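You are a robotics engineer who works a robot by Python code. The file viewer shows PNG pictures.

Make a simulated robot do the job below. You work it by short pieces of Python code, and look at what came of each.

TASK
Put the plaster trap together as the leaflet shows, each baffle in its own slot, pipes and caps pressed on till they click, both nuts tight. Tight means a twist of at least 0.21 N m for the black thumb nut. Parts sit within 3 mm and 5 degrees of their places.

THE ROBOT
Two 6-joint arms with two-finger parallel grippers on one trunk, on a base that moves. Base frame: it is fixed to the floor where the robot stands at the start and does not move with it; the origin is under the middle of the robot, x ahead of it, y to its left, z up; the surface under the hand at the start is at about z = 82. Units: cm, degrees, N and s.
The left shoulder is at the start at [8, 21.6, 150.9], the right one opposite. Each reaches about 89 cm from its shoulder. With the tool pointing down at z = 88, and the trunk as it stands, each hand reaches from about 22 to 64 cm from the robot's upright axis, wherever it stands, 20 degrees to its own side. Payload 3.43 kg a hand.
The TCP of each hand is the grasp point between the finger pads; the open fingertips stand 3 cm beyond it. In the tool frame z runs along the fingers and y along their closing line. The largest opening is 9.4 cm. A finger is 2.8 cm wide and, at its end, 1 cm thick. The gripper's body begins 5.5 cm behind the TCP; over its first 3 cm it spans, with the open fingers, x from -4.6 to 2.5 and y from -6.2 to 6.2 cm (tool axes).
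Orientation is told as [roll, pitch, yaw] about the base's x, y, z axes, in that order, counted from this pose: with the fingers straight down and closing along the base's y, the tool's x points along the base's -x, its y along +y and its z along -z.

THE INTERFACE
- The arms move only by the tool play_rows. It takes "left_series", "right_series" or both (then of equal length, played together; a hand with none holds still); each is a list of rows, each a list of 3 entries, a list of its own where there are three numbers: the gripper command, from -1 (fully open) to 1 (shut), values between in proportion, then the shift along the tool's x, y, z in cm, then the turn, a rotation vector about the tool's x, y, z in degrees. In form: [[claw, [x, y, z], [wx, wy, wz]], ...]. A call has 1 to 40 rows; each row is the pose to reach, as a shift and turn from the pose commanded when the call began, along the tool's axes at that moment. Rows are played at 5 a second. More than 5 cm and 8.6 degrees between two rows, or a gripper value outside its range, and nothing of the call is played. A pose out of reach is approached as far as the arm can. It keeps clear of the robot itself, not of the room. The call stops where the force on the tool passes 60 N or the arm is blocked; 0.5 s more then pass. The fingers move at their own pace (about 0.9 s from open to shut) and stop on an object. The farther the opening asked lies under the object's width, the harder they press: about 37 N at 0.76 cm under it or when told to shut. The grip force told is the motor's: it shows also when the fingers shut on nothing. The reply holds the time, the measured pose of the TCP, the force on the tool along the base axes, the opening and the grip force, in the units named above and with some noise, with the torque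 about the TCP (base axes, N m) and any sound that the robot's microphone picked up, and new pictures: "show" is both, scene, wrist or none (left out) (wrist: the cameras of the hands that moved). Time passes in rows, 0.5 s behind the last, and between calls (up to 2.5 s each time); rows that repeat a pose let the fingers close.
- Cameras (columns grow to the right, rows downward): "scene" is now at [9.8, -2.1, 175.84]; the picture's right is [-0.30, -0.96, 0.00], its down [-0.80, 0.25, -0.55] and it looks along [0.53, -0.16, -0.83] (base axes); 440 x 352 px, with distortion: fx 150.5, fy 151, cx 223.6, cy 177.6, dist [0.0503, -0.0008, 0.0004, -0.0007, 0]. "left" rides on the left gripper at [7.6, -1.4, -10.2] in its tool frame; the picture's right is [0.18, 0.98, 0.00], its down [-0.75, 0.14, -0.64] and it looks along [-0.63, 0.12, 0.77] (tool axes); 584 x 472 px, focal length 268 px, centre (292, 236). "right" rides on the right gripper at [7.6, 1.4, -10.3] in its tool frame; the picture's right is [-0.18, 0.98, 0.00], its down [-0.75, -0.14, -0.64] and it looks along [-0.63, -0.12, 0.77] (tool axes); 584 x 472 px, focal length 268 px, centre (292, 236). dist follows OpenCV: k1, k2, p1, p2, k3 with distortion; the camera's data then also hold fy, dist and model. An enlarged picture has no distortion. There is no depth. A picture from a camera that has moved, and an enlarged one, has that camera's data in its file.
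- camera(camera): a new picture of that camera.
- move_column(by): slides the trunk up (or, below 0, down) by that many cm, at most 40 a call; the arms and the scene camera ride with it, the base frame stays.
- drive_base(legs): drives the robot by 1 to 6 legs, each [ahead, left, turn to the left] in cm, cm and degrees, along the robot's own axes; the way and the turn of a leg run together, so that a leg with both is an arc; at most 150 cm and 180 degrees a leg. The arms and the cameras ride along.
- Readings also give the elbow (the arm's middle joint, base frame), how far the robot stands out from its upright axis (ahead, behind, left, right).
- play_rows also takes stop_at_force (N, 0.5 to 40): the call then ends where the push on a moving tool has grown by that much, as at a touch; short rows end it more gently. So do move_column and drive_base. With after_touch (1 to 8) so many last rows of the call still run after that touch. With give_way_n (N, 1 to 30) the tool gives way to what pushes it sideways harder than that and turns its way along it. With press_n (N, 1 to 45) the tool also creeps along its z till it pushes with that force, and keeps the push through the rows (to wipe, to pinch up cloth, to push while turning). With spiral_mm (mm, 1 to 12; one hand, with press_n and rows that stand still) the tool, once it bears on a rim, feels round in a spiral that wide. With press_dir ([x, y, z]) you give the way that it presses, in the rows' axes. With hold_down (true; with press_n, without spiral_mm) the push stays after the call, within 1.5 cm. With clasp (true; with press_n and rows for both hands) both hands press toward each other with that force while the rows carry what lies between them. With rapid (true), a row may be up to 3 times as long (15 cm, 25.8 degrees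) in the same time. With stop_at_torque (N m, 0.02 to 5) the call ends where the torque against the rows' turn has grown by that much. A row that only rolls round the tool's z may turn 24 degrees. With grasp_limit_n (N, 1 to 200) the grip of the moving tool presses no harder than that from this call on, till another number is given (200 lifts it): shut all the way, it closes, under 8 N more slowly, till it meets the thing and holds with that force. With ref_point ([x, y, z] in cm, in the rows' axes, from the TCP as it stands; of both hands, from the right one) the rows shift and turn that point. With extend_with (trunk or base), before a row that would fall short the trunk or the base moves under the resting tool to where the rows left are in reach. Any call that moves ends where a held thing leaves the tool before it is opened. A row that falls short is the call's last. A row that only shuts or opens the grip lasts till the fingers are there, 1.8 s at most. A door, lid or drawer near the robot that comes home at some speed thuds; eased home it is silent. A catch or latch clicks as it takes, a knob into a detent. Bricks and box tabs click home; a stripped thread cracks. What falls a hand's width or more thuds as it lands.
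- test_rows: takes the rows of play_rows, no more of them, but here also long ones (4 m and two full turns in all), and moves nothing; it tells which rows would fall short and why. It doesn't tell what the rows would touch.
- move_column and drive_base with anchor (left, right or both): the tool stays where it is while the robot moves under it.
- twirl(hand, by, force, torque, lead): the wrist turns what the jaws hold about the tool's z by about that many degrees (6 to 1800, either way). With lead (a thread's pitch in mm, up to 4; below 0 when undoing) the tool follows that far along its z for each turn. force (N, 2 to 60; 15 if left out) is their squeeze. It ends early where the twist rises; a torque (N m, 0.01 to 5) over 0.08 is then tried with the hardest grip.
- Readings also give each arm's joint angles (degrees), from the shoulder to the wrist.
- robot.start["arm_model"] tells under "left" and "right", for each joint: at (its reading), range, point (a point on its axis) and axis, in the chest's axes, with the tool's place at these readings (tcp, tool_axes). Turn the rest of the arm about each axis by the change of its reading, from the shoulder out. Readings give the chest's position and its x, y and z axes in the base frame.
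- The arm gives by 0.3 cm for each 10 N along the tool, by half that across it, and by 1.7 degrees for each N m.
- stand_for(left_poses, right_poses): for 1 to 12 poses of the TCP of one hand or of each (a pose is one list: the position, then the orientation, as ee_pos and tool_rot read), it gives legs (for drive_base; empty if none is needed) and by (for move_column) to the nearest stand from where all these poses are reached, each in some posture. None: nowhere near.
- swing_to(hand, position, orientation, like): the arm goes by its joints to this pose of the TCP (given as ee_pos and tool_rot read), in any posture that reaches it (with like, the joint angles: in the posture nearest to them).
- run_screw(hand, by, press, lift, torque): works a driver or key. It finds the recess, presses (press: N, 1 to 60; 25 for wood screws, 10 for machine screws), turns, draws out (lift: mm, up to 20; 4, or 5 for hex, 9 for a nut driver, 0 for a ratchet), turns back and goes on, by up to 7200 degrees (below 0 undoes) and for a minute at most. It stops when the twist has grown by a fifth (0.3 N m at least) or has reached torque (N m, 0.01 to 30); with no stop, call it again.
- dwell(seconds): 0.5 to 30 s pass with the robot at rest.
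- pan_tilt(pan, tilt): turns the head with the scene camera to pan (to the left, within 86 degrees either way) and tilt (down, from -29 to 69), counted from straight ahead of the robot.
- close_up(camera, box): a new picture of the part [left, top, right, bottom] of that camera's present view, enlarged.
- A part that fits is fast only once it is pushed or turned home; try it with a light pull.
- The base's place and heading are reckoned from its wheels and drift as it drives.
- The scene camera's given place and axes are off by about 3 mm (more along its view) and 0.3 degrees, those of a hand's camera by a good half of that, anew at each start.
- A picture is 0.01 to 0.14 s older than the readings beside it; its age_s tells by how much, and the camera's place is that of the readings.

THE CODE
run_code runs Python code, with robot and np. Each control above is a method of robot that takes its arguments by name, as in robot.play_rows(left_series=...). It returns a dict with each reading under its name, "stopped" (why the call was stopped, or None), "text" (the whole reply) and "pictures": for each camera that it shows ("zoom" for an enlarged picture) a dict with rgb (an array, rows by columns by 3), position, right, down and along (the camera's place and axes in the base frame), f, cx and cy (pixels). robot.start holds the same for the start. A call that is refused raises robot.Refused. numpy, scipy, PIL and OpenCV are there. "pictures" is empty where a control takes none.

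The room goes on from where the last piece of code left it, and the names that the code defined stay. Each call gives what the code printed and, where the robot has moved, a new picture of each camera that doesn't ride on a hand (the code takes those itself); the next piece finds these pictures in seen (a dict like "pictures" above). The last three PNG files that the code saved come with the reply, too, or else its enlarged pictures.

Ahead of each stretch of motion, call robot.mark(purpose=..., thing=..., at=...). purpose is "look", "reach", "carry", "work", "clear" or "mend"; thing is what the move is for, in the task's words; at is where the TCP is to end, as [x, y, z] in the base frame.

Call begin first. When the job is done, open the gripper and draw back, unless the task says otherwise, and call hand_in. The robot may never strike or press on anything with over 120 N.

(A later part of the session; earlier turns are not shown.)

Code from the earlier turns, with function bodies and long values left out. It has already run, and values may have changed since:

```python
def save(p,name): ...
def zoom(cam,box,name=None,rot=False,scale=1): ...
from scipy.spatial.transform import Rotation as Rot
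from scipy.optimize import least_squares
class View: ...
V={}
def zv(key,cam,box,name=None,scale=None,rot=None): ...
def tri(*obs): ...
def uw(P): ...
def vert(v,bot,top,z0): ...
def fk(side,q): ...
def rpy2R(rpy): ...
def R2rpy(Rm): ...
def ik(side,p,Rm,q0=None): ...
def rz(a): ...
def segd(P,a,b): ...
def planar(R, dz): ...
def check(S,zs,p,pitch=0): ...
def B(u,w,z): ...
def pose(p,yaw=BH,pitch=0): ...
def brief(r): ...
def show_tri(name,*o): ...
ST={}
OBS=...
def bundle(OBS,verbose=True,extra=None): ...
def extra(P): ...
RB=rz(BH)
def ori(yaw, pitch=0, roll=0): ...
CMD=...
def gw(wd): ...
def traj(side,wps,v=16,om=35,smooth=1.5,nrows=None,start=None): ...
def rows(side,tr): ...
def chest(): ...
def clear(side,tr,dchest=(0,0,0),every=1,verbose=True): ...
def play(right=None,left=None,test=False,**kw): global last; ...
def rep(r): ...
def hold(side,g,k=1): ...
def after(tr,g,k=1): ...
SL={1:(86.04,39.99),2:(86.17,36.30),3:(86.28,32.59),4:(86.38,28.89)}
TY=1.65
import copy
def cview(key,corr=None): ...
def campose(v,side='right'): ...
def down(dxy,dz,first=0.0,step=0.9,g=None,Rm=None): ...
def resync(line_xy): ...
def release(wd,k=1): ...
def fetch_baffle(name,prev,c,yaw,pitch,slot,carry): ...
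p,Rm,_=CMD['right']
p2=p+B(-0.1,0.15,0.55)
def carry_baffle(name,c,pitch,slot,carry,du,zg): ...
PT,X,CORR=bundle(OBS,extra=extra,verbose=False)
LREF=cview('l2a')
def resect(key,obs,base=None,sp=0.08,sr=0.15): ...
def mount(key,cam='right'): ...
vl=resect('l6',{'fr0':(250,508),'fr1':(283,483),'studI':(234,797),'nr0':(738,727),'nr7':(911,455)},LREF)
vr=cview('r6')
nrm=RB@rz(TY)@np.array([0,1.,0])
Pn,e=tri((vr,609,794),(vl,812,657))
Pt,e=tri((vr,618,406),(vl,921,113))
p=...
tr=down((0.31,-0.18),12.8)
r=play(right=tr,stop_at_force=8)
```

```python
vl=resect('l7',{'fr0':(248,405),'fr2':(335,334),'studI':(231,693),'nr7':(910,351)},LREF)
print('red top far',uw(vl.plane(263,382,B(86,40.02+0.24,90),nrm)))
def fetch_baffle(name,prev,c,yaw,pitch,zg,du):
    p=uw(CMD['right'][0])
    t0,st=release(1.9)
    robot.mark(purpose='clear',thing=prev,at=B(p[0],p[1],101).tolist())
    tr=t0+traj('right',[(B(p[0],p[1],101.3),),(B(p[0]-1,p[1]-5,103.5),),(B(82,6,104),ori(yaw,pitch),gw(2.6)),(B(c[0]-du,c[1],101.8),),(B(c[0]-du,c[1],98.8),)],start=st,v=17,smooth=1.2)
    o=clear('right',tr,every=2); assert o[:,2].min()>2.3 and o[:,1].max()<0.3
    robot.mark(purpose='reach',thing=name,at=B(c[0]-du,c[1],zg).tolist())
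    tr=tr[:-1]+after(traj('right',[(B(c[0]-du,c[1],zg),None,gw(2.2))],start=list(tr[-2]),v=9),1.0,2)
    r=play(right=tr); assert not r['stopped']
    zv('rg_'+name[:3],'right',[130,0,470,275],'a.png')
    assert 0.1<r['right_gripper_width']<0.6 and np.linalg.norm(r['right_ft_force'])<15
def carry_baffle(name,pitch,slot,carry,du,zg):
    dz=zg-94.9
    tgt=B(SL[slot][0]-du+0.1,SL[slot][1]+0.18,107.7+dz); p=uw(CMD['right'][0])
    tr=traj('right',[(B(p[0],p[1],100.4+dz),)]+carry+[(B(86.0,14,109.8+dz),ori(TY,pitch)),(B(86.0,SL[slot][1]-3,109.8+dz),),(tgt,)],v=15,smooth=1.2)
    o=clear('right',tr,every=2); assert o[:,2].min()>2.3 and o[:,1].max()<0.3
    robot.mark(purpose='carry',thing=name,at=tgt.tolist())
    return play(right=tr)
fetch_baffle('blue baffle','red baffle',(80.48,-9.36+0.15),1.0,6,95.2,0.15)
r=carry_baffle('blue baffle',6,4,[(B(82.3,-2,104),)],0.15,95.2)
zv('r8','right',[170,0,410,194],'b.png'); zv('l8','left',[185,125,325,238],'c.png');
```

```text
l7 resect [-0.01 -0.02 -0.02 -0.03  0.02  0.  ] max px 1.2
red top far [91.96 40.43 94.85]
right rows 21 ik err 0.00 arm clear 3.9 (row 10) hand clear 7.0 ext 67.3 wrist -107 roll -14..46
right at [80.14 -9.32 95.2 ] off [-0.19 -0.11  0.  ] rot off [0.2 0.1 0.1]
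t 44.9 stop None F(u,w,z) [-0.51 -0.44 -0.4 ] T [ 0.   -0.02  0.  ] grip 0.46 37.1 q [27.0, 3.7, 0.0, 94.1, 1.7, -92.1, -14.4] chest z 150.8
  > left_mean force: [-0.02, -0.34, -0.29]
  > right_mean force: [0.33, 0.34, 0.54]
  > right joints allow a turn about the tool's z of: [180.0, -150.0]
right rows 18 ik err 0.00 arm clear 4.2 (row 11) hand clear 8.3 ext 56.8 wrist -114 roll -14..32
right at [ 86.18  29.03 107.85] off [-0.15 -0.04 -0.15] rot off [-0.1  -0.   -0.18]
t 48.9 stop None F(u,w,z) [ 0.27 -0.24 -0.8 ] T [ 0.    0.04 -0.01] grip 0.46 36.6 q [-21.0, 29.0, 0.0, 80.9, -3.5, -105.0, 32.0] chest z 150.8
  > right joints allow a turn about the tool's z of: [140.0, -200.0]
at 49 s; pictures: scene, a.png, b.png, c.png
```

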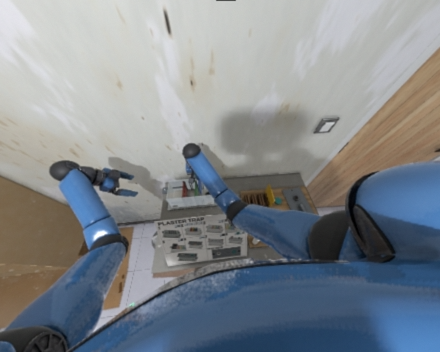

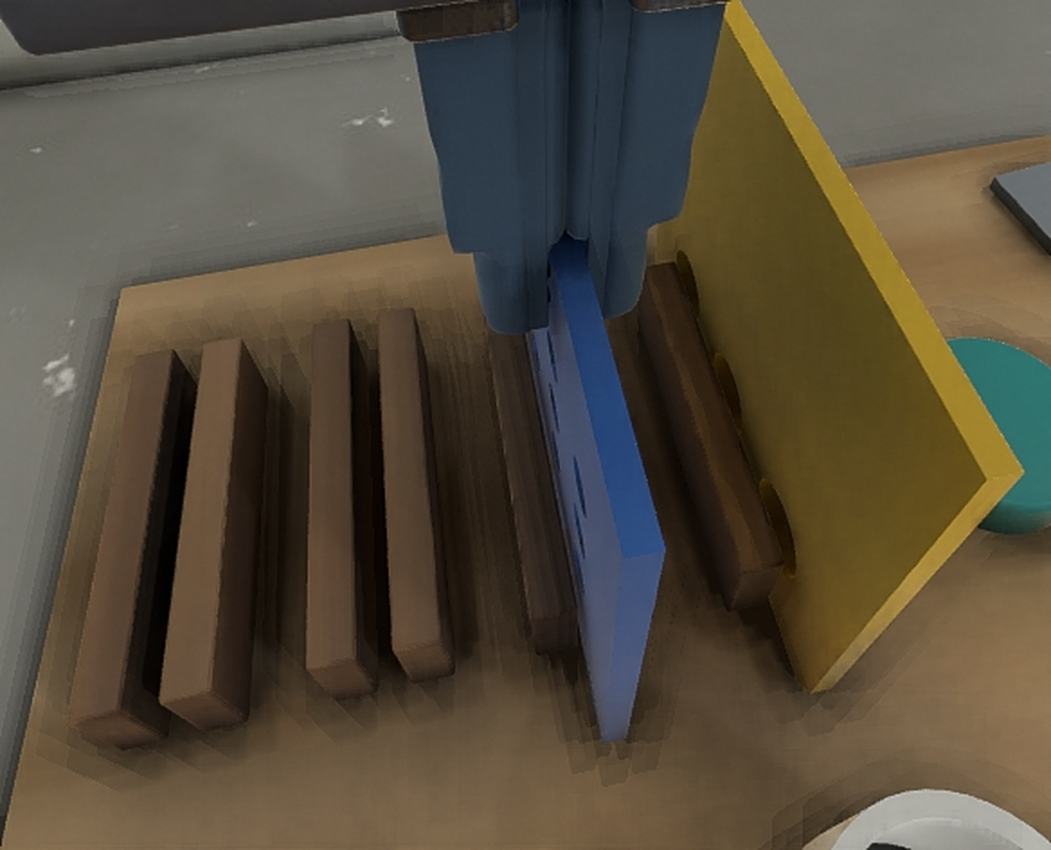

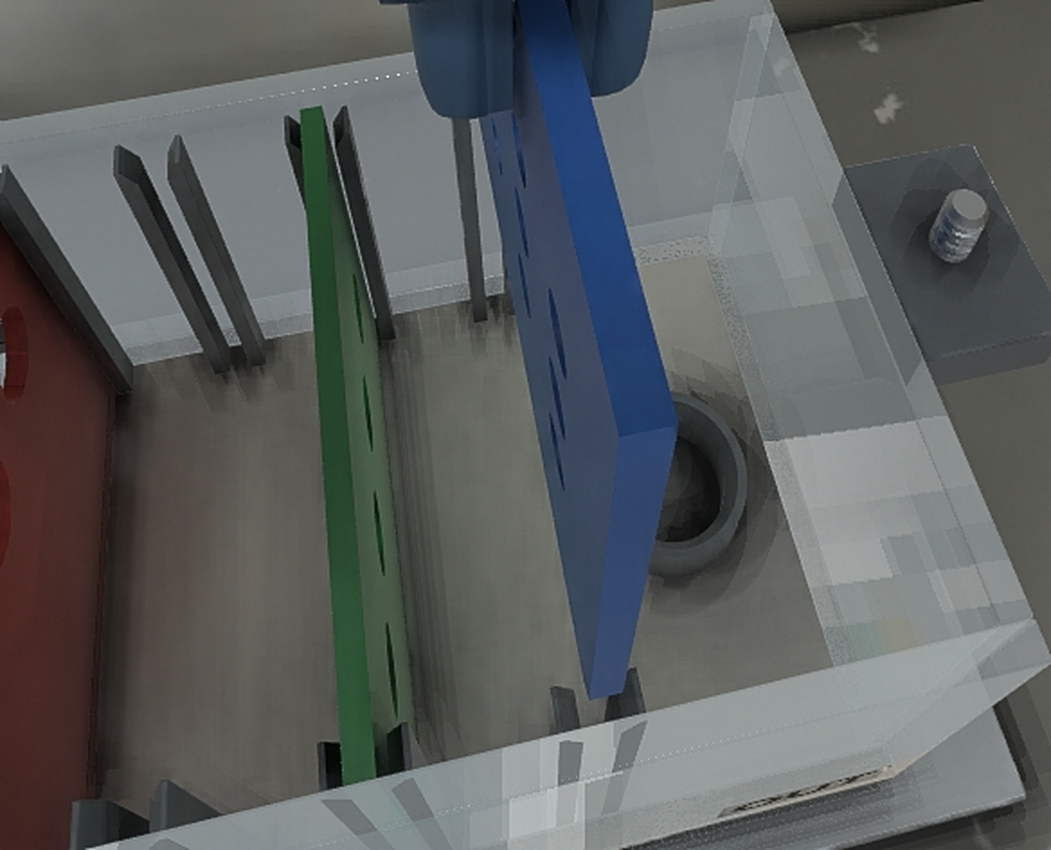

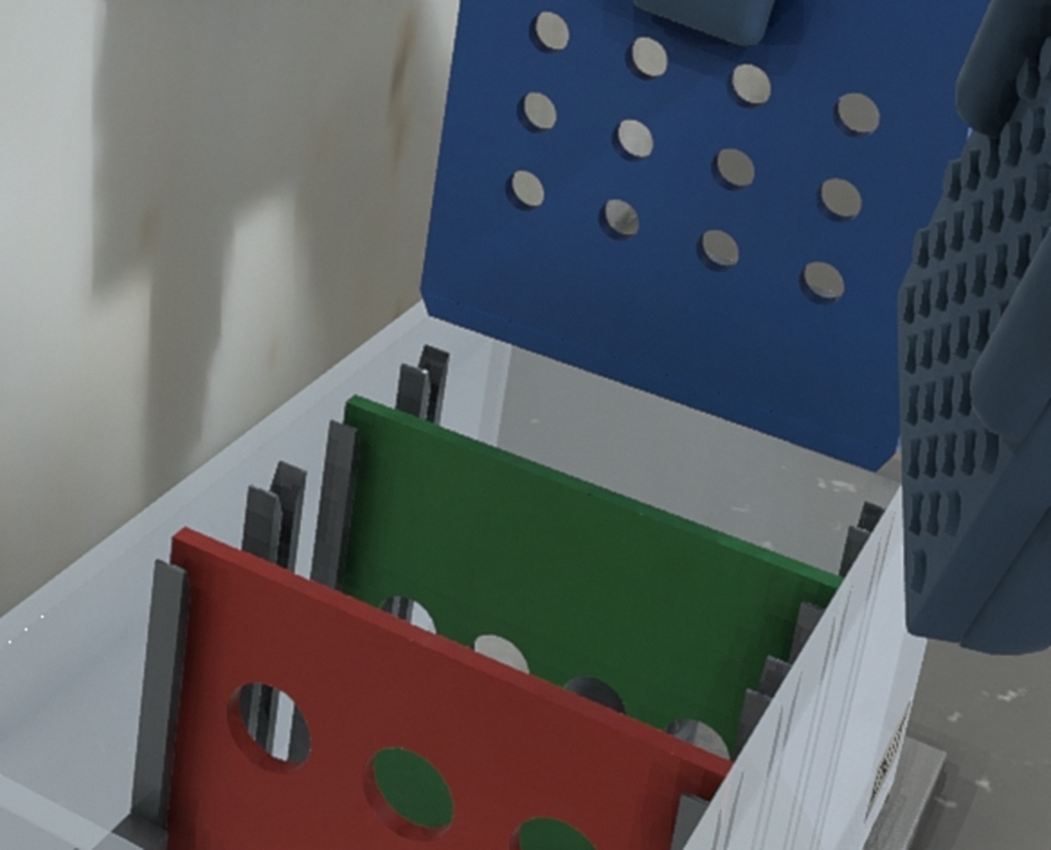

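```python
ST['r8']=('right','r8',1)
for k,p in {'nr6':(551,686),'nr7':(636,668),'nr4':(319,743),'nr5':(408,722),'nr2':(73,800),'nr3':(162,779),'fr2':(117,145),'fr3':(177,135),'fr4':(286,115),'fr5':(345,106),'studO':(968,207),'blkO_F':(975,144)}.items(): OBS[k].append(('r8',*p))
PT,X,CORR=bundle(OBS,extra=extra,verbose=False); LREF=cview('l2a')
vl=resect('l8',{'fr0':(156,560),'fr2':(248,485),'fr4':(332,420),'fr6':(401,363),'fr7':(425,345),'nr7':(865,502)},LREF)
vr=cview('r8')
Pn,e=tri((vr,590,699),(vl,895,455)); print('near chamf',uw(Pn),e); Pf=vl.plane(421,294,Pn,nrm); print('far',uw(Pf))
def slotc(i):
    a=[uw(PT[k%j]) for k in ('nr%d','fr%d') for j in (2*i-2,2*i-1)]
    return np.array([np.mean([x[0] for x in a])-0.345,np.mean([x[1] for x in a])])
off=slotc(4)-(uw((Pn+Pf)/2)[:2]-[0,0.24]); print(slotc(4),off, uw(PT['studO']))
assert np.abs(off).max()<0.4
tr=down((off[0]+0.1,off[1]),uw(Pn)[2]-0.57-83.25+0.4); clear('right',tr,every=4)
robot.mark(purpose='carry',thing='blue baffle',at=tr[-1][0].tolist())
r=play(right=tr,stop_at_force=8)
zv('r9','right',[150,0,450,240],'a.png'); zv('l9','left',[185,110,325,223],'b.png');
```

```text
l8 resect [ 0.01 -0.04 -0.01  0.03 -0.01  0.03] max px 1.8
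near chamf [80.49 28.95 96.31] [0.01 0.01]
far [92.29 29.29 96.26]
[86.36 28.9 ] [-0.03  0.02] [86.63 20.48 96.79]
right rows 16 ik err 0.00 arm clear 4.0 (row 15) hand clear 11.1 ext 63.0 wrist -101 roll 32..33
right at [85.98 29.09 95.5 ] off [-0.42  0.    0.39] rot off [-0.1   0.1  -0.08]
t 55.0 stop stopped in row 16 (right hand): the force on the tool changed by as much as was asked; the commanded pose now lies on the row's line, as far along as the tool got F(u,w,z) [-2.72 -0.26  0.8 ] T [-0.05  0.02  0.02] grip 0.46 37.0 q [-21.0, 28.4, 0.0, 59.5, -3.3, -82.9, 33.2] chest z 150.97
  > right joints allow a turn about the tool's z of: [140.0, -200.0]
  > stopped in row 16 (right hand): the force on the tool changed by as much as was asked; the commanded pose now lies on the row's line, as far along as the tool got
at 55 s; pictures: scene, a.png, b.png
```

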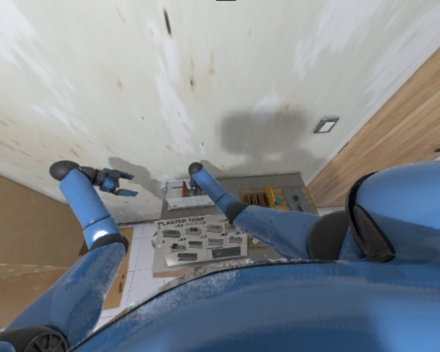

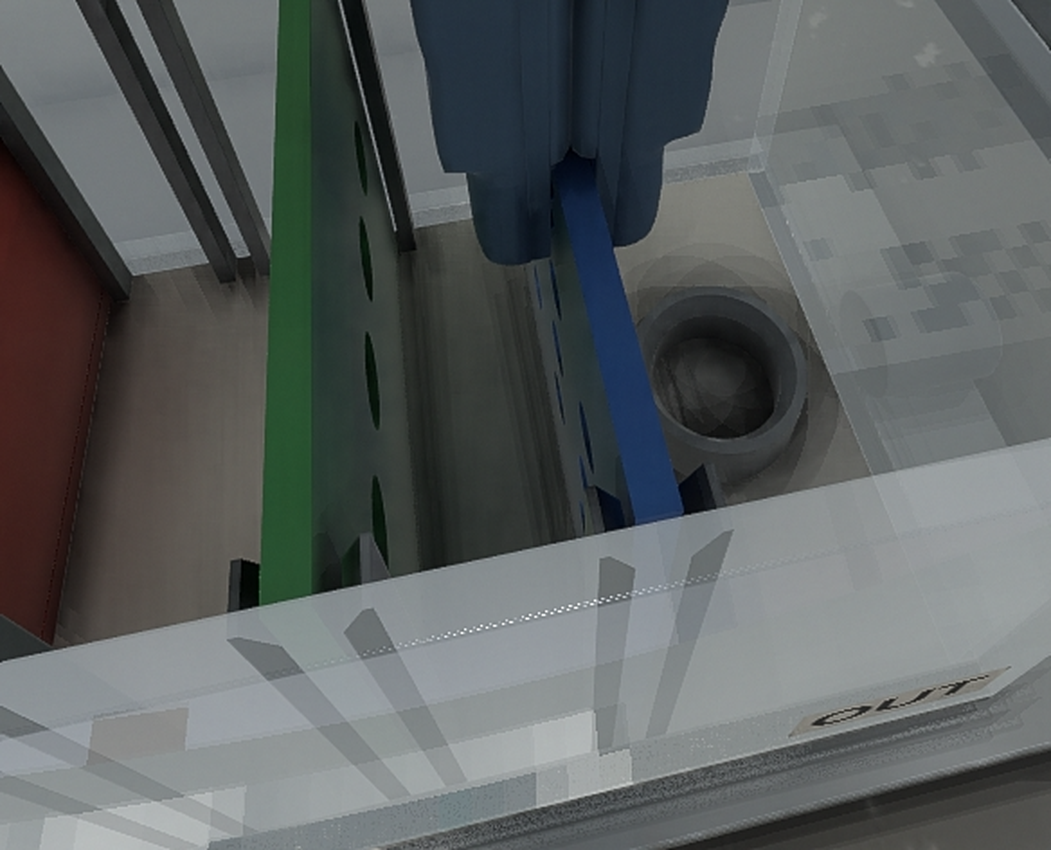

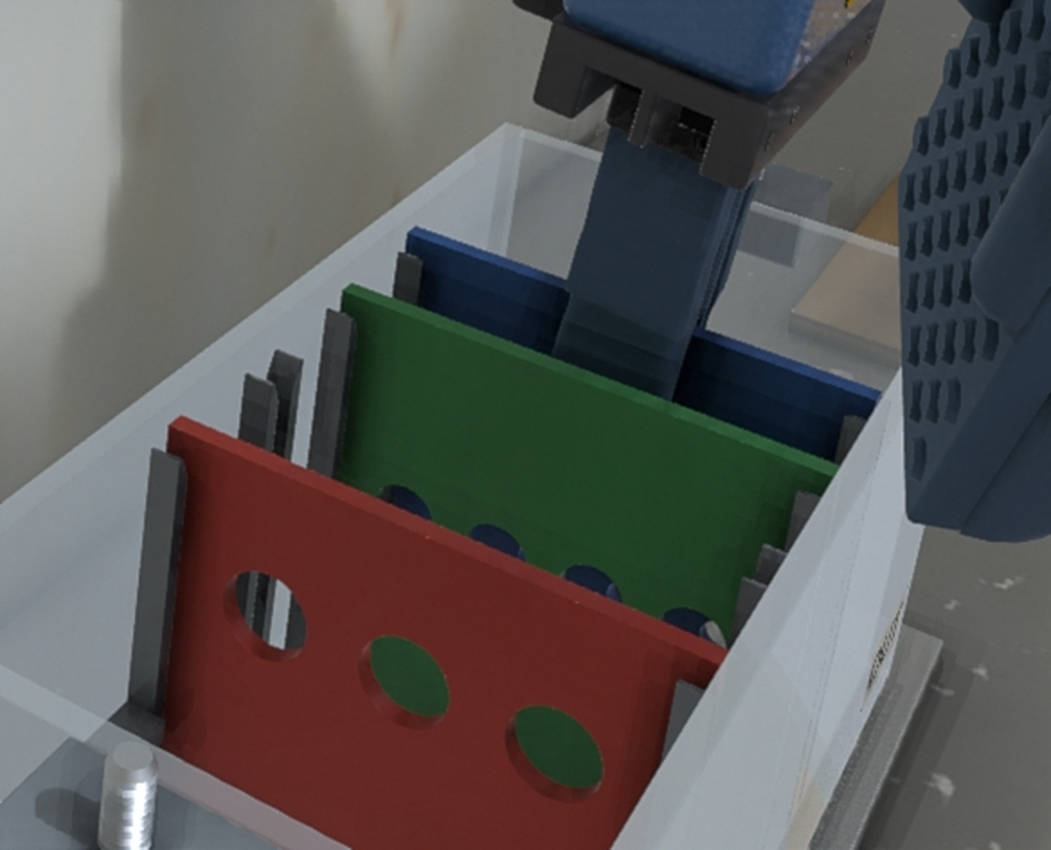

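```python
resync(uw(tr[-1][0])[:2])
fetch_baffle('yellow baffle','blue baffle',(80.6,-13.87+0.1),1.0,9,95.3,0.2)
zv('r10','right',[0,0,584,300],'a.png')
r=carry_baffle('yellow baffle',9,2,[(B(82.3,-4,104),)],0.35,95.3)
zv('r11','right',[170,0,410,194],'b.png'); zv('l11','left',[185,120,330,237],'c.png');
```

```text
right rows 19 ik err 0.00 arm clear 3.9 (row 6) hand clear 6.4 ext 62.8 wrist -104 roll -21..33
right at [ 80.53 -13.77  95.09] off [ 0.13 -0.   -0.21] rot off [ 0.   -0.    0.28]
t 61.0 stop None F(u,w,z) [-0.49 -0.94  0.7 ] T [ 0.01 -0.02  0.02] grip 0.49 36.9 q [33.8, 4.4, 0.0, 92.9, 3.2, -89.0, -21.3] chest z 150.84
  > left_mean force: [0.15, 0.22, 0.47]
  > right_mean force: [0.58, 0.08, 0.65]
  > right joints allow a turn about the tool's z of: [190.0, -150.0]
right rows 22 ik err 0.00 arm clear 4.4 (row 11) hand clear 8.4 ext 60.0 wrist -111 roll -21..39
right at [ 86.11  36.53 108.09] off [ 0.19  0.05 -0.01] rot off [-0.3  -0.01 -0.01]
t 65.9 stop None F(u,w,z) [ 1.02  0.05 -1.2 ] T [ 0.01 -0.02  0.03] grip 0.48 36.8 q [-28.0, 35.6, 0.0, 69.8, -6.0, -98.5, 38.7] chest z 150.84
  > right joints allow a turn about the tool's z of: [130.0, -210.0]
at 66 s; pictures: scene, a.png, b.png, c.png
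```

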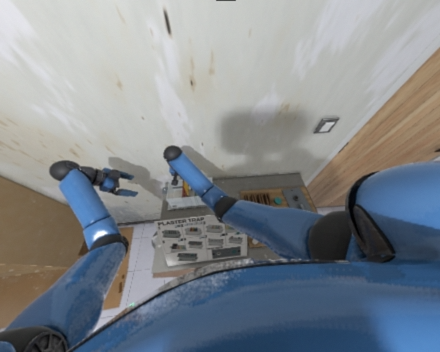

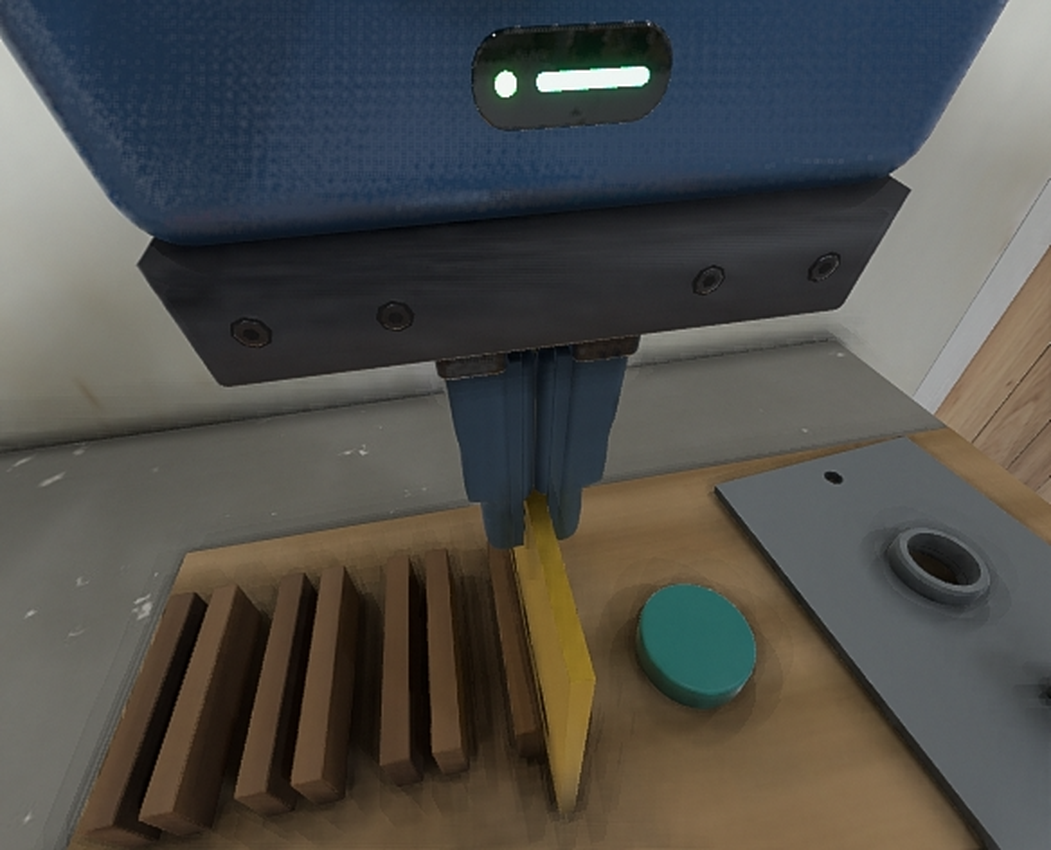

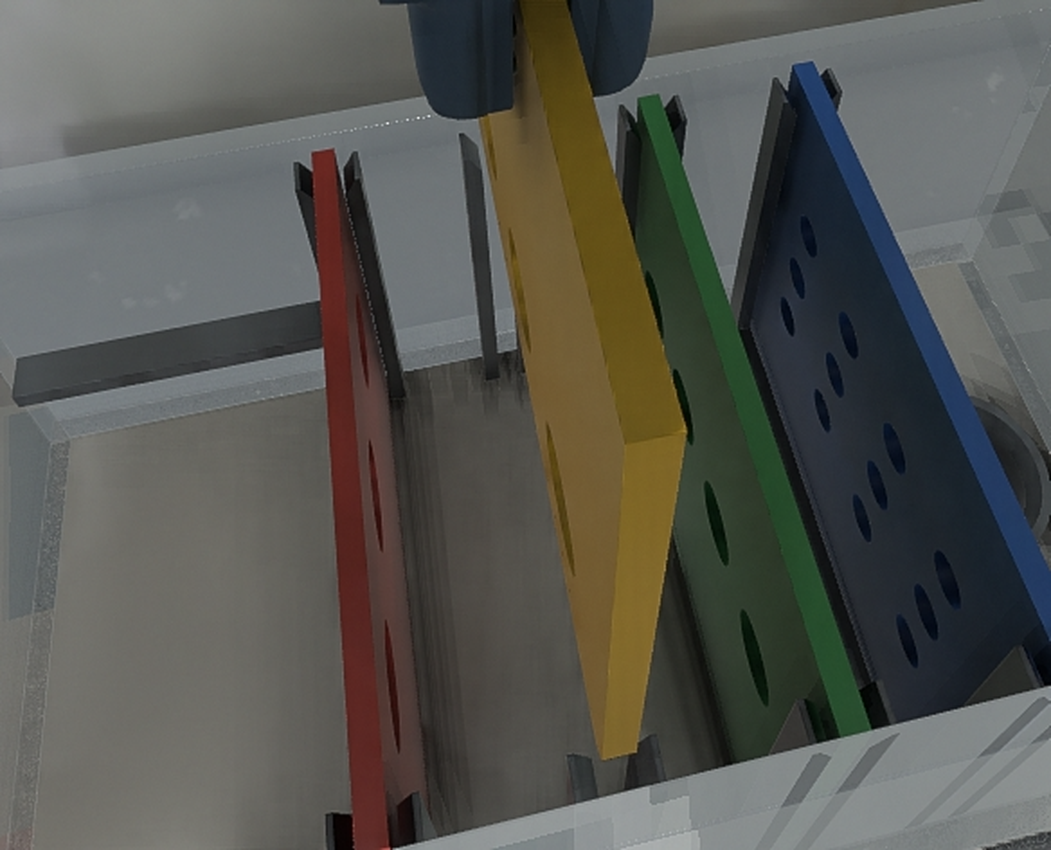

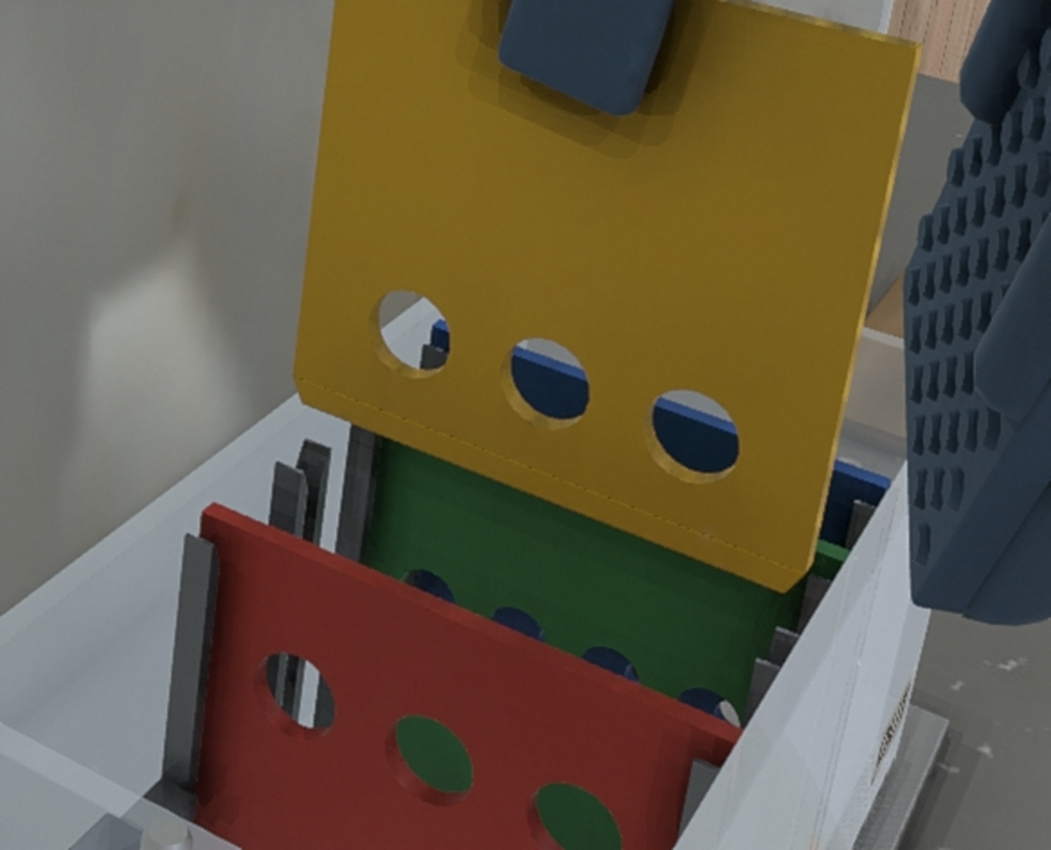

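```python
vr=resect('r11',{'nr2':(567,755),'nr3':(656,734),'nr0':(326,815),'nr1':(419,792),'nr4':(802,699),'nr6':(1021,646),'fr0':(295,162),'fr1':(356,151),'fr2':(460,133),'fr4':(619,104),'fr5':(678,95),'fr6':(774,78)},mount('r11'))
vl=resect('l11',{'fr0':(186,534),'fr2':(276,461),'fr3':(305,439),'nr0':(694,759),'nr2':(757,657),'nr3':(777,626),'nr6':(855,500)},LREF)
Pn,e=tri((vr,603,760),(vl,807,572)); print('near chamf',uw(Pn),e); Pf=vl.plane(293,375,Pn,nrm); print('far',uw(Pf))
off=slotc(2)-(uw((Pn+Pf)/2)[:2]-[0,0.24]); print(slotc(2),off)
assert np.abs(off).max()<0.5
tr=down((off[0]+0.03,off[1]),uw(Pn)[2]-0.57-83.25+0.4); clear('right',tr,every=4)
robot.mark(purpose='carry',thing='yellow baffle',at=tr[-1][0].tolist())
r=play(right=tr,stop_at_force=8)
zv('l12','left',[185,110,325,223],'a.png'); zv('s3a','scene',[236,205,300,256],'b.png'); zv('s3b','scene',[262,178,330,240],'c.png');
```

```text
r11 resect [-0.02 -0.07 -0.04 -0.13  0.02 -0.07] max px 2.9
l11 resect [ 0.02 -0.05 -0.03  0.04 -0.09 -0.04] max px 1.6
near chamf [80.29 36.46 96.56] [0.02 0.02]
far [92.13 36.8  96.55]
[86.14 36.31] [-0.07 -0.08]
right rows 16 ik err 0.00 arm clear 6.5 (row 15) hand clear 9.9 ext 66.0 wrist -94 roll 39..41
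right at [86.05 36.37 95.34] off [ 0.16 -0.03  0.38] rot off [-0.2  -0.01  0.  ]
t 71.9 stop stopped in row 16 (right hand): the force on the tool changed by as much as was asked; the commanded pose now lies on the row's line, as far along as the tool got F(u,w,z) [-0.05  0.61 -0.5 ] T [ 0.12 -0.03  0.01] grip 0.48 36.9 q [-27.9, 36.4, 0.0, 45.5, -6.0, -75.1, 41.0] chest z 150.84
  > right joints allow a turn about the tool's z of: [130.0, -210.0]
  > stopped in row 16 (right hand): the force on the tool changed by as much as was asked; the commanded pose now lies on the row's line, as far along as the tool got
at 72 s; pictures: scene, a.png, b.png, c.png
```

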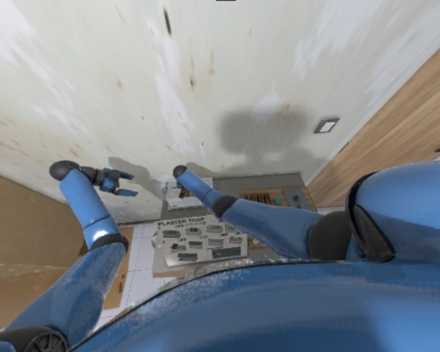

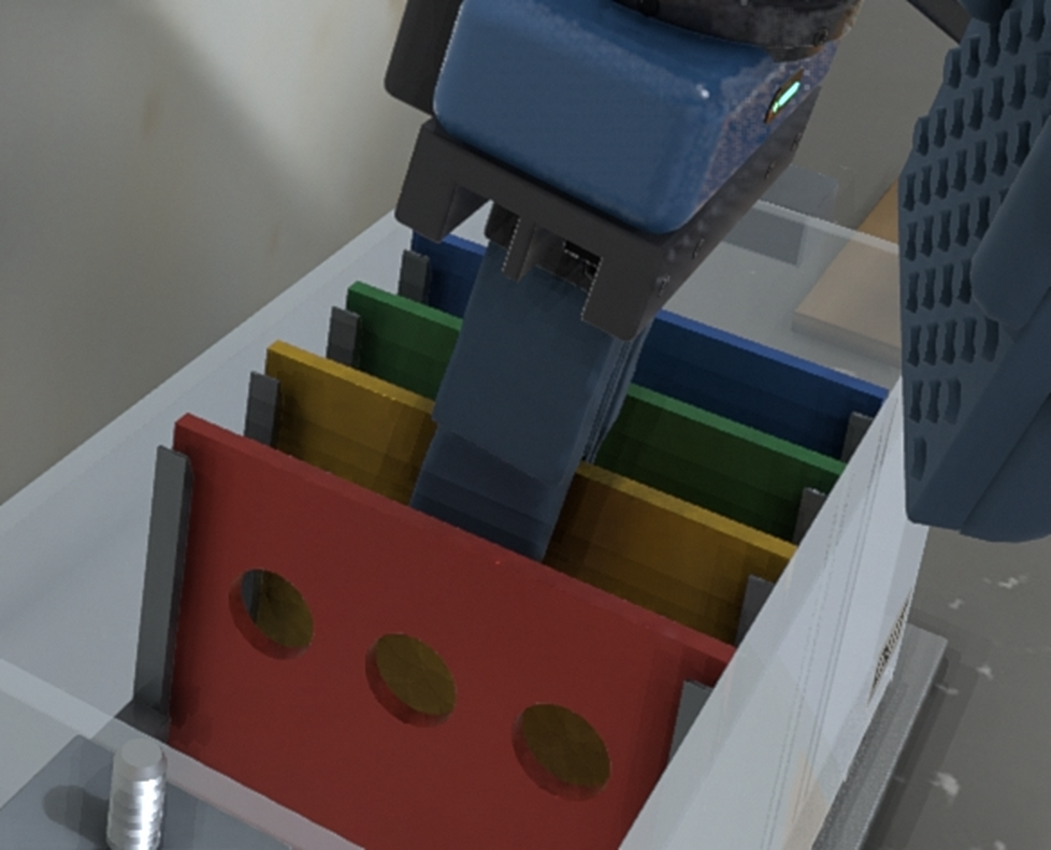

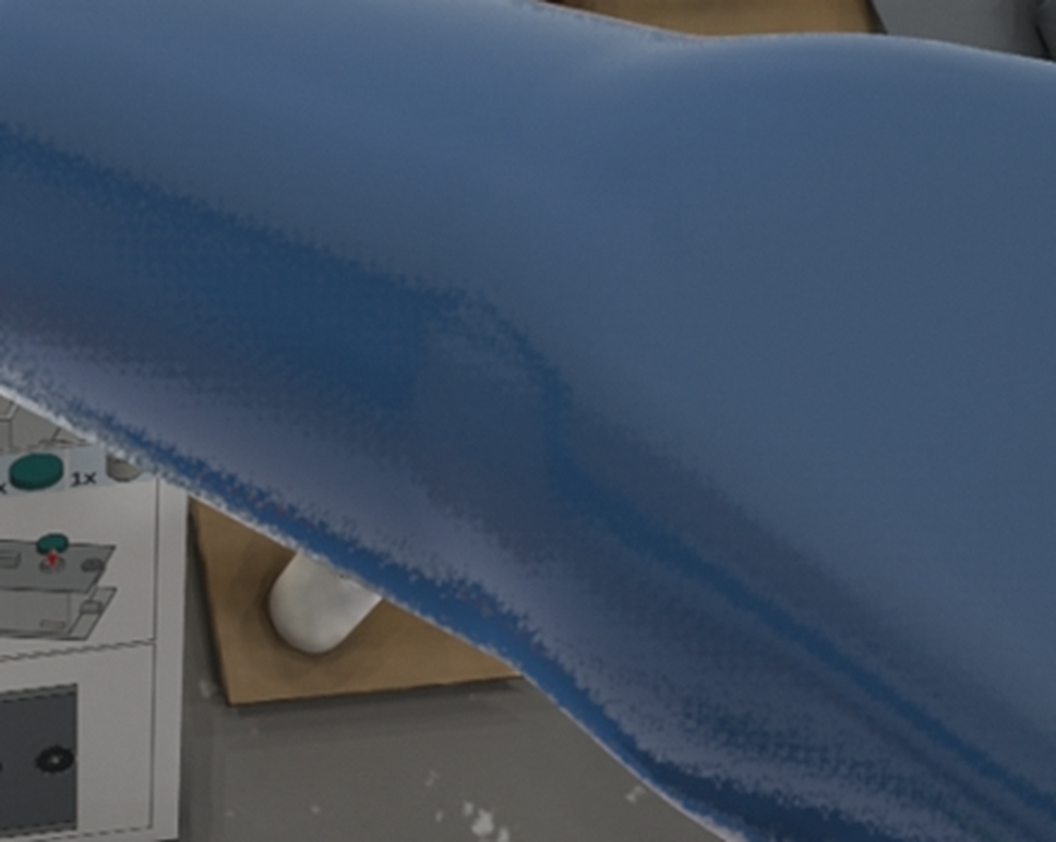

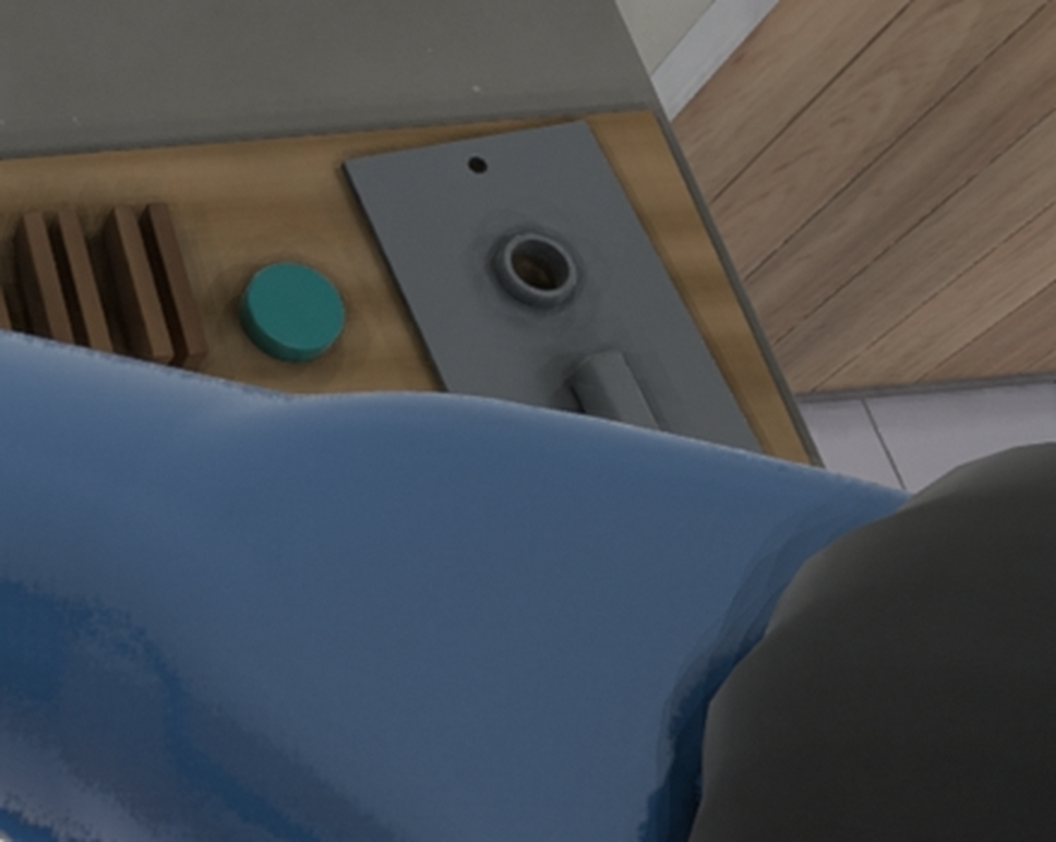

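```python
resync(uw(tr[-1][0])[:2])
def boxlines(lo,hi,p,Rm):
    c=[p+Rm@np.array([x,y,z]) for x in (lo[0],hi[0]) for y in (lo[1],hi[1]) for z in (lo[2],hi[2])]
    return [[c[i],c[j]] for i in range(8) for j in range(i+1,8) if bin(i^j).count('1')==1]
p,Rm,_=CMD['right']
L=boxlines([-2.5,-5.3,-7.5],[2.5,5.3,-5.5],p,Rm)+boxlines([-4.6,-2,-13],[-2.5,2,-7.5],p,Rm)+[[p+Rm@np.array([4.3*np.cos(a),4.3*np.sin(a),zz]) for a in np.linspace(0,2*np.pi,30)] for zz in (-14,-20.5)]
zv('x','left',[130,140,370,330]); resect('x',{},LREF).show('a.png',lines=L)
zv('x','scene',[160,155,215,205]); mount('x','scene').show('b.png',lines=L)
t0,st=release(1.9); p=uw(CMD['right'][0]); PIPE=(55.39,-0.68)
tr=t0+traj('right',[(B(p[0],p[1],101.3),),(B(p[0]-0.5,p[1]-5,103.5),),(B(83,8,104),ori(40,4),gw(3.5)),(B(73,-6,102),ori(90),gw(5.0)),(B(60,-5.5,100),),(B(PIPE[0],PIPE[1]-0.6,98.2),)],start=st,v=17,om=40,smooth=1.5)
o=clear('right',tr); print(o[:,[0,1,2,3,7,8]])
play(right=tr+traj('right',[(B(*PIPE,93.6),)],start=list(tr[-1])),test=True);
```

```text
right rows 26 ik err 0.00 arm clear 3.6 (row 10) hand clear 1.8 ext 65.7 wrist -111 roll -104..41
[[   0.      0.      6.49   10.    -74.47   41.13]
 [   1.      0.      6.49   10.13  -76.45   40.92]
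 [   2.      0.      6.64   10.51  -81.83   40.34]
 [   3.      0.      6.5    10.83  -88.04   39.09]
 [   4.      0.      5.66   10.72  -93.04   36.37]
 [   5.      0.      4.92   10.31  -96.46   30.63]
 [   6.      0.      4.35    9.77  -98.74   22.24]
 [   7.      0.      3.98    9.33 -100.74   13.56]
 [   8.      0.      3.77    9.   -102.59    4.69]
 [   9.      0.      3.66    8.79 -104.33   -4.36]
 [  10.      0.      3.62    8.69 -105.98  -13.62]
 [  11.      0.      3.7     8.66 -107.56  -23.08]
 [  12.      0.      4.06    8.83 -108.88  -32.96]
 [  13.      0.      4.6     9.87 -109.8   -43.35]
 [  14.      0.      5.27    8.4  -110.51  -54.02]
 [  15.      0.      6.05    8.09 -111.01  -64.93]
 [  16.      0.      6.93    7.23 -111.31  -76.11]
 [  17.      0.      7.89    6.08 -111.38  -87.54]
 [  18.      0.      8.87    6.43 -111.15  -97.48]
 [  19.      0.      9.74    6.37 -110.27 -100.57]
 [  20.      0.     10.6     6.26 -108.72 -101.65]
 [  21.      0.     11.44    6.13 -106.57 -103.  ]
 [  22.      0.     11.92    5.67 -103.71 -103.74]
 [  23.      0.     11.14    3.92 -100.01  -99.97]
 [  24.      0.     10.63    2.32  -97.    -95.05]
 [  25.      0.     10.55    1.78  -95.98  -93.11]]
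right hand would fall short: row 23, 24, 25, 26, 27, 28, 29, 30 (row 23: the arm would meet the robot's body; short by 2.9 cm and 0.0 degrees; another posture of the arm reaches the last pose; with extend_with the robot looks for a place from which the rows are in reach)
at 72 s; pictures: scene, a.png, b.png
```

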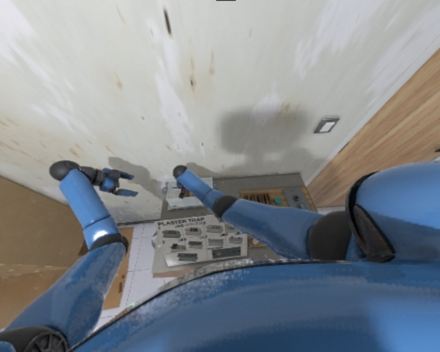

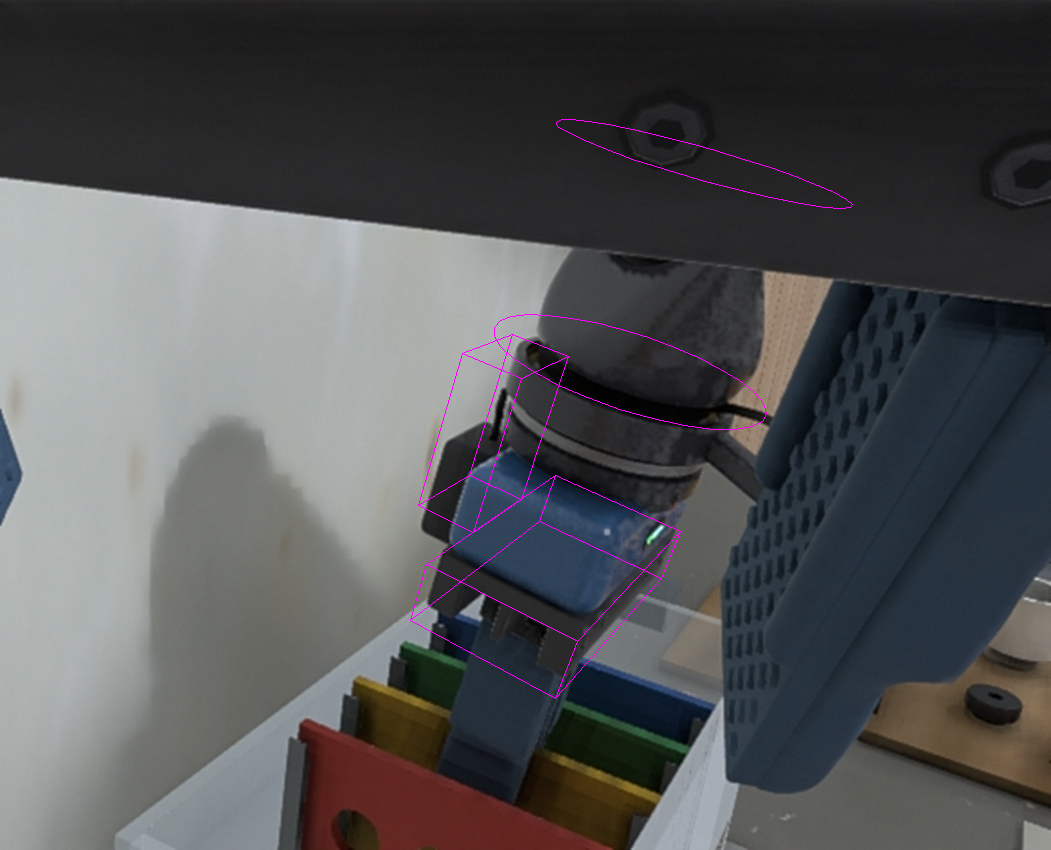

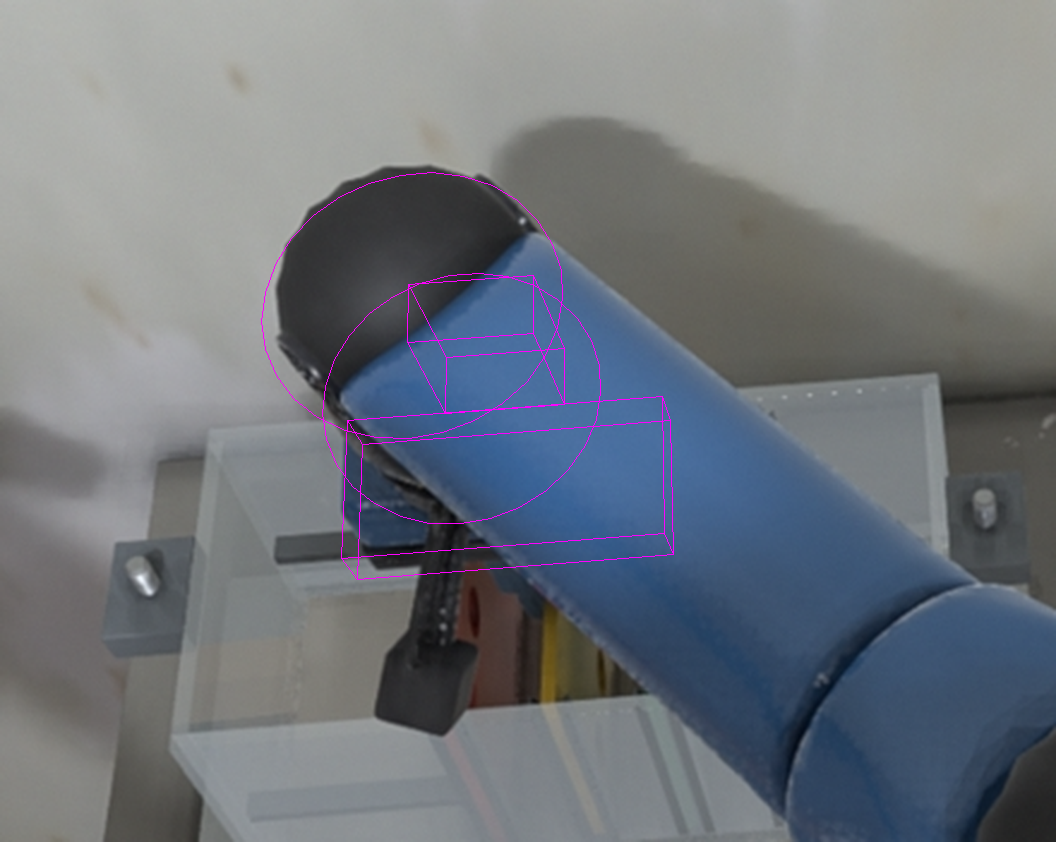

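```python
def probe(wps,**kw):
    t0,st=release(1.9); tr=traj('right',wps,start=st,**kw)
    r=robot.test_rows(right_series=rows('right',tr)); return r['text'],tr
p=uw(CMD['right'][0])
head=[(B(p[0],p[1],101.3),),(B(83,8,104),ori(40,4))]
for w_ in (-0.68,-1.7,-2.7,-3.7):
  for z_ in (98.0,):
    txt,tr=probe(head+[(B(73,-3,101),ori(90)),(B(64,w_,z_),),(B(55.4,w_,z_),),(B(55.4,w_,93.6),)],smooth=0,v=12)
    import re
    m=re.search(r'row (\d+)',txt); print(w_,z_,len(tr),txt[:230], uw(tr[int(m.group(1))-1][0]) if m else '')
```

```text
-0.68 98.0 34 every row is in reach 
-1.7 98.0 33 right hand would fall short: row 30, 31, 32, 33 (row 30: the arm would meet the robot's body; short by 2.3 cm and 0.0 degrees; no clear posture reaches the last pose from here; it does with the base -10.0 cm ahead and 0.0 to the l [55.8 -1.7 98. ]
-2.7 98.0 33 right hand would fall short: row 29, 30, 31, 32, 33 (row 29: the arm would meet the robot's body; short by 2.3 cm and 0.0 degrees; no clear posture reaches the last pose from here; it does with the base -10.0 cm ahead and 0.0 to t [58.19 -2.7  98.  ]
-3.7 98.0 33 right hand would fall short: row 28, 29, 30, 31, 32, 33 (row 28: the arm would meet the robot's body; short by 1.2 cm and 0.0 degrees; no clear posture reaches the last pose from here; it does with the base -10.0 cm ahead and 0.0  [60.59 -3.7  98.  ]
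at 72 s; pictures: scene
```

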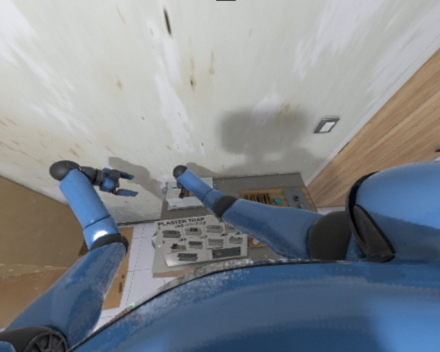

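```python
for du_,dw_ in ((3,0),(4,0),(4,2),(5,0),(4,3)):
    o=B(du_,dw_,0)
    for nm,w in {'pipe':[(B(73,-3,101)+o,ori(90)),(B(64,-3,98)+o,),(B(55.4,-1.7,98)+o,),(B(55.4,-1.2,93.6)+o,)],
                 'basket':[(B(73,-8,100)+o,ori(-18)),(B(58.6,-14.4,96)+o,),(B(58.6,-14.4,89.5)+o,)],
                 'socket':[(B(86.4,25.5,107)+o,ori(90)),(B(86.4,25.5,92.8)+o,)]}.items():
        txt,tr=probe(head+w,smooth=0,v=14,om=45); m=re.search(r'row (\d+)',txt)
        c=clear('right',[(p_-o,R_,g_) for p_,R_,g_ in tr[-6:]],dchest=-o,verbose=False)
        print(du_,dw_,nm,txt[:110] if m else 'ok',uw(tr[int(m.group(1))-1][0]-o) if m else '','clear %.1f %.1f ext %.1f'%(c[:,2].min(),c[:,3].min(),c[:,4].max()))
```

```text
3 0 pipe ok  clear 7.8 1.7 ext 40.6
3 0 basket right hand would fall short: row 25, 26, 27, 28, 29 (row 25: the arm would meet the robot's body; short by 1.4 [ 60.27 -13.66  96.46] clear 13.9 10.8 ext 47.7
3 0 socket ok  clear 5.9 16.5 ext 66.4
4 0 pipe ok  clear 7.8 1.7 ext 41.0
4 0 basket right hand would fall short: row 26, 27, 28, 29 (row 26: the arm would meet the robot's body; short by 2.5 cm  [ 58.6  -14.4   95.09] clear 14.0 10.8 ext 48.2
4 0 socket ok  clear 6.7 16.5 ext 67.1
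4 2 pipe ok  clear 7.8 1.7 ext 41.0
4 2 basket right hand would fall short: row 25, 26, 27, 28, 29 (row 25: the arm would meet the robot's body; short by 0.7 [ 60.27 -13.66  96.46] clear 14.5 10.8 ext 47.6
4 2 socket ok  clear 7.6 16.5 ext 67.9
5 0 pipe ok  clear 7.8 1.7 ext 41.5
5 0 basket right hand would fall short: row 26, 27, 28, 29 (row 26: the arm would meet the robot's body; short by 1.0 cm  [ 58.6  -14.4   95.09] clear 14.1 10.8 ext 48.6
5 0 socket ok  clear 7.5 16.5 ext 67.9
4 3 pipe ok  clear 7.8 1.7 ext 41.1
4 3 basket right hand would fall short: row 25, 26, 27, 28, 29 (row 25: the arm would meet the robot's body; short by 0.7 [ 60.27 -13.66  96.46] clear 14.7 10.8 ext 47.4
4 3 socket ok  clear 8.1 16.5 ext 68.3
at 72 s; pictures: scene
```

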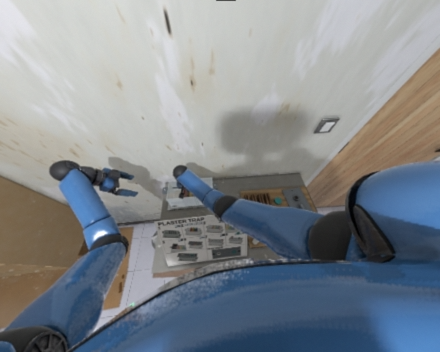

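```python
t0,st=release(1.9); p=uw(CMD['right'][0])
tr=t0+traj('right',[(B(p[0],p[1],101.3),),(B(p[0]-0.5,p[1]-5,103.5),),(B(83,8,104),ori(40,4),gw(3.5)),(B(73,-4.5,101.5),ori(88),gw(5.0)),(B(64,-3.2,99.5),ori(91.6)),(B(60,-1.4,98.6),),(B(55.5,-0.6,98.0),)],start=st,v=17,om=40,smooth=1.2)
o=clear('right',tr); txt=play(right=tr,test=True)['text']
assert 'every row' in txt and o[:,2].min()>2.5 and o[:,3].min()>1.5
robot.mark(purpose='reach',thing='pipe',at=tr[-1][0].tolist())
r=play(right=tr)
zv('r13','right',[130,0,470,275],'a.png'); zv('l13','left',[0,100,200,260],'b.png');
```

```text
right rows 25 ik err 0.00 arm clear 3.6 (row 10) hand clear 0.9 ext 65.7 wrist -111 roll -98..41
every row is in reach
Traceback (most recent call last):
  File "code38", line 4, in <module>
    assert 'every row' in txt and o[:,2].min()>2.5 and o[:,3].min()>1.5
           ^^^^^^^^^^^^^^^^^^^^^^^^^^^^^^^^^^^^^^^^^^^^^^^^^^^^^^^^^^^^
AssertionError
at 72 s; pictures: scene
```

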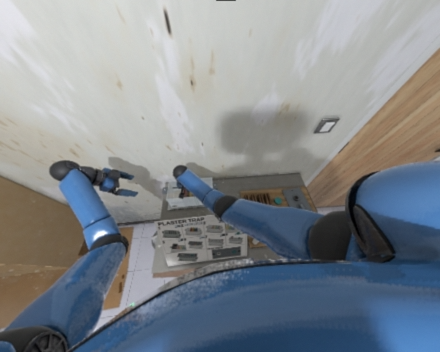

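```python
p,Rm,_=CMD['left']
L=boxlines([-2.5,-5.3,-11],[2.5,5.3,-5.5],p,Rm)+boxlines([-4.7,-2.8,-11],[-2.5,2.8,-6.8],p,Rm)
zv('x','scene',[70,150,145,210]); v=mount('x','scene'); v.show('a.png',lines=L); v.show('b.png',gain=(0,140))
```

```text
at 72 s; pictures: a.png, b.png
```

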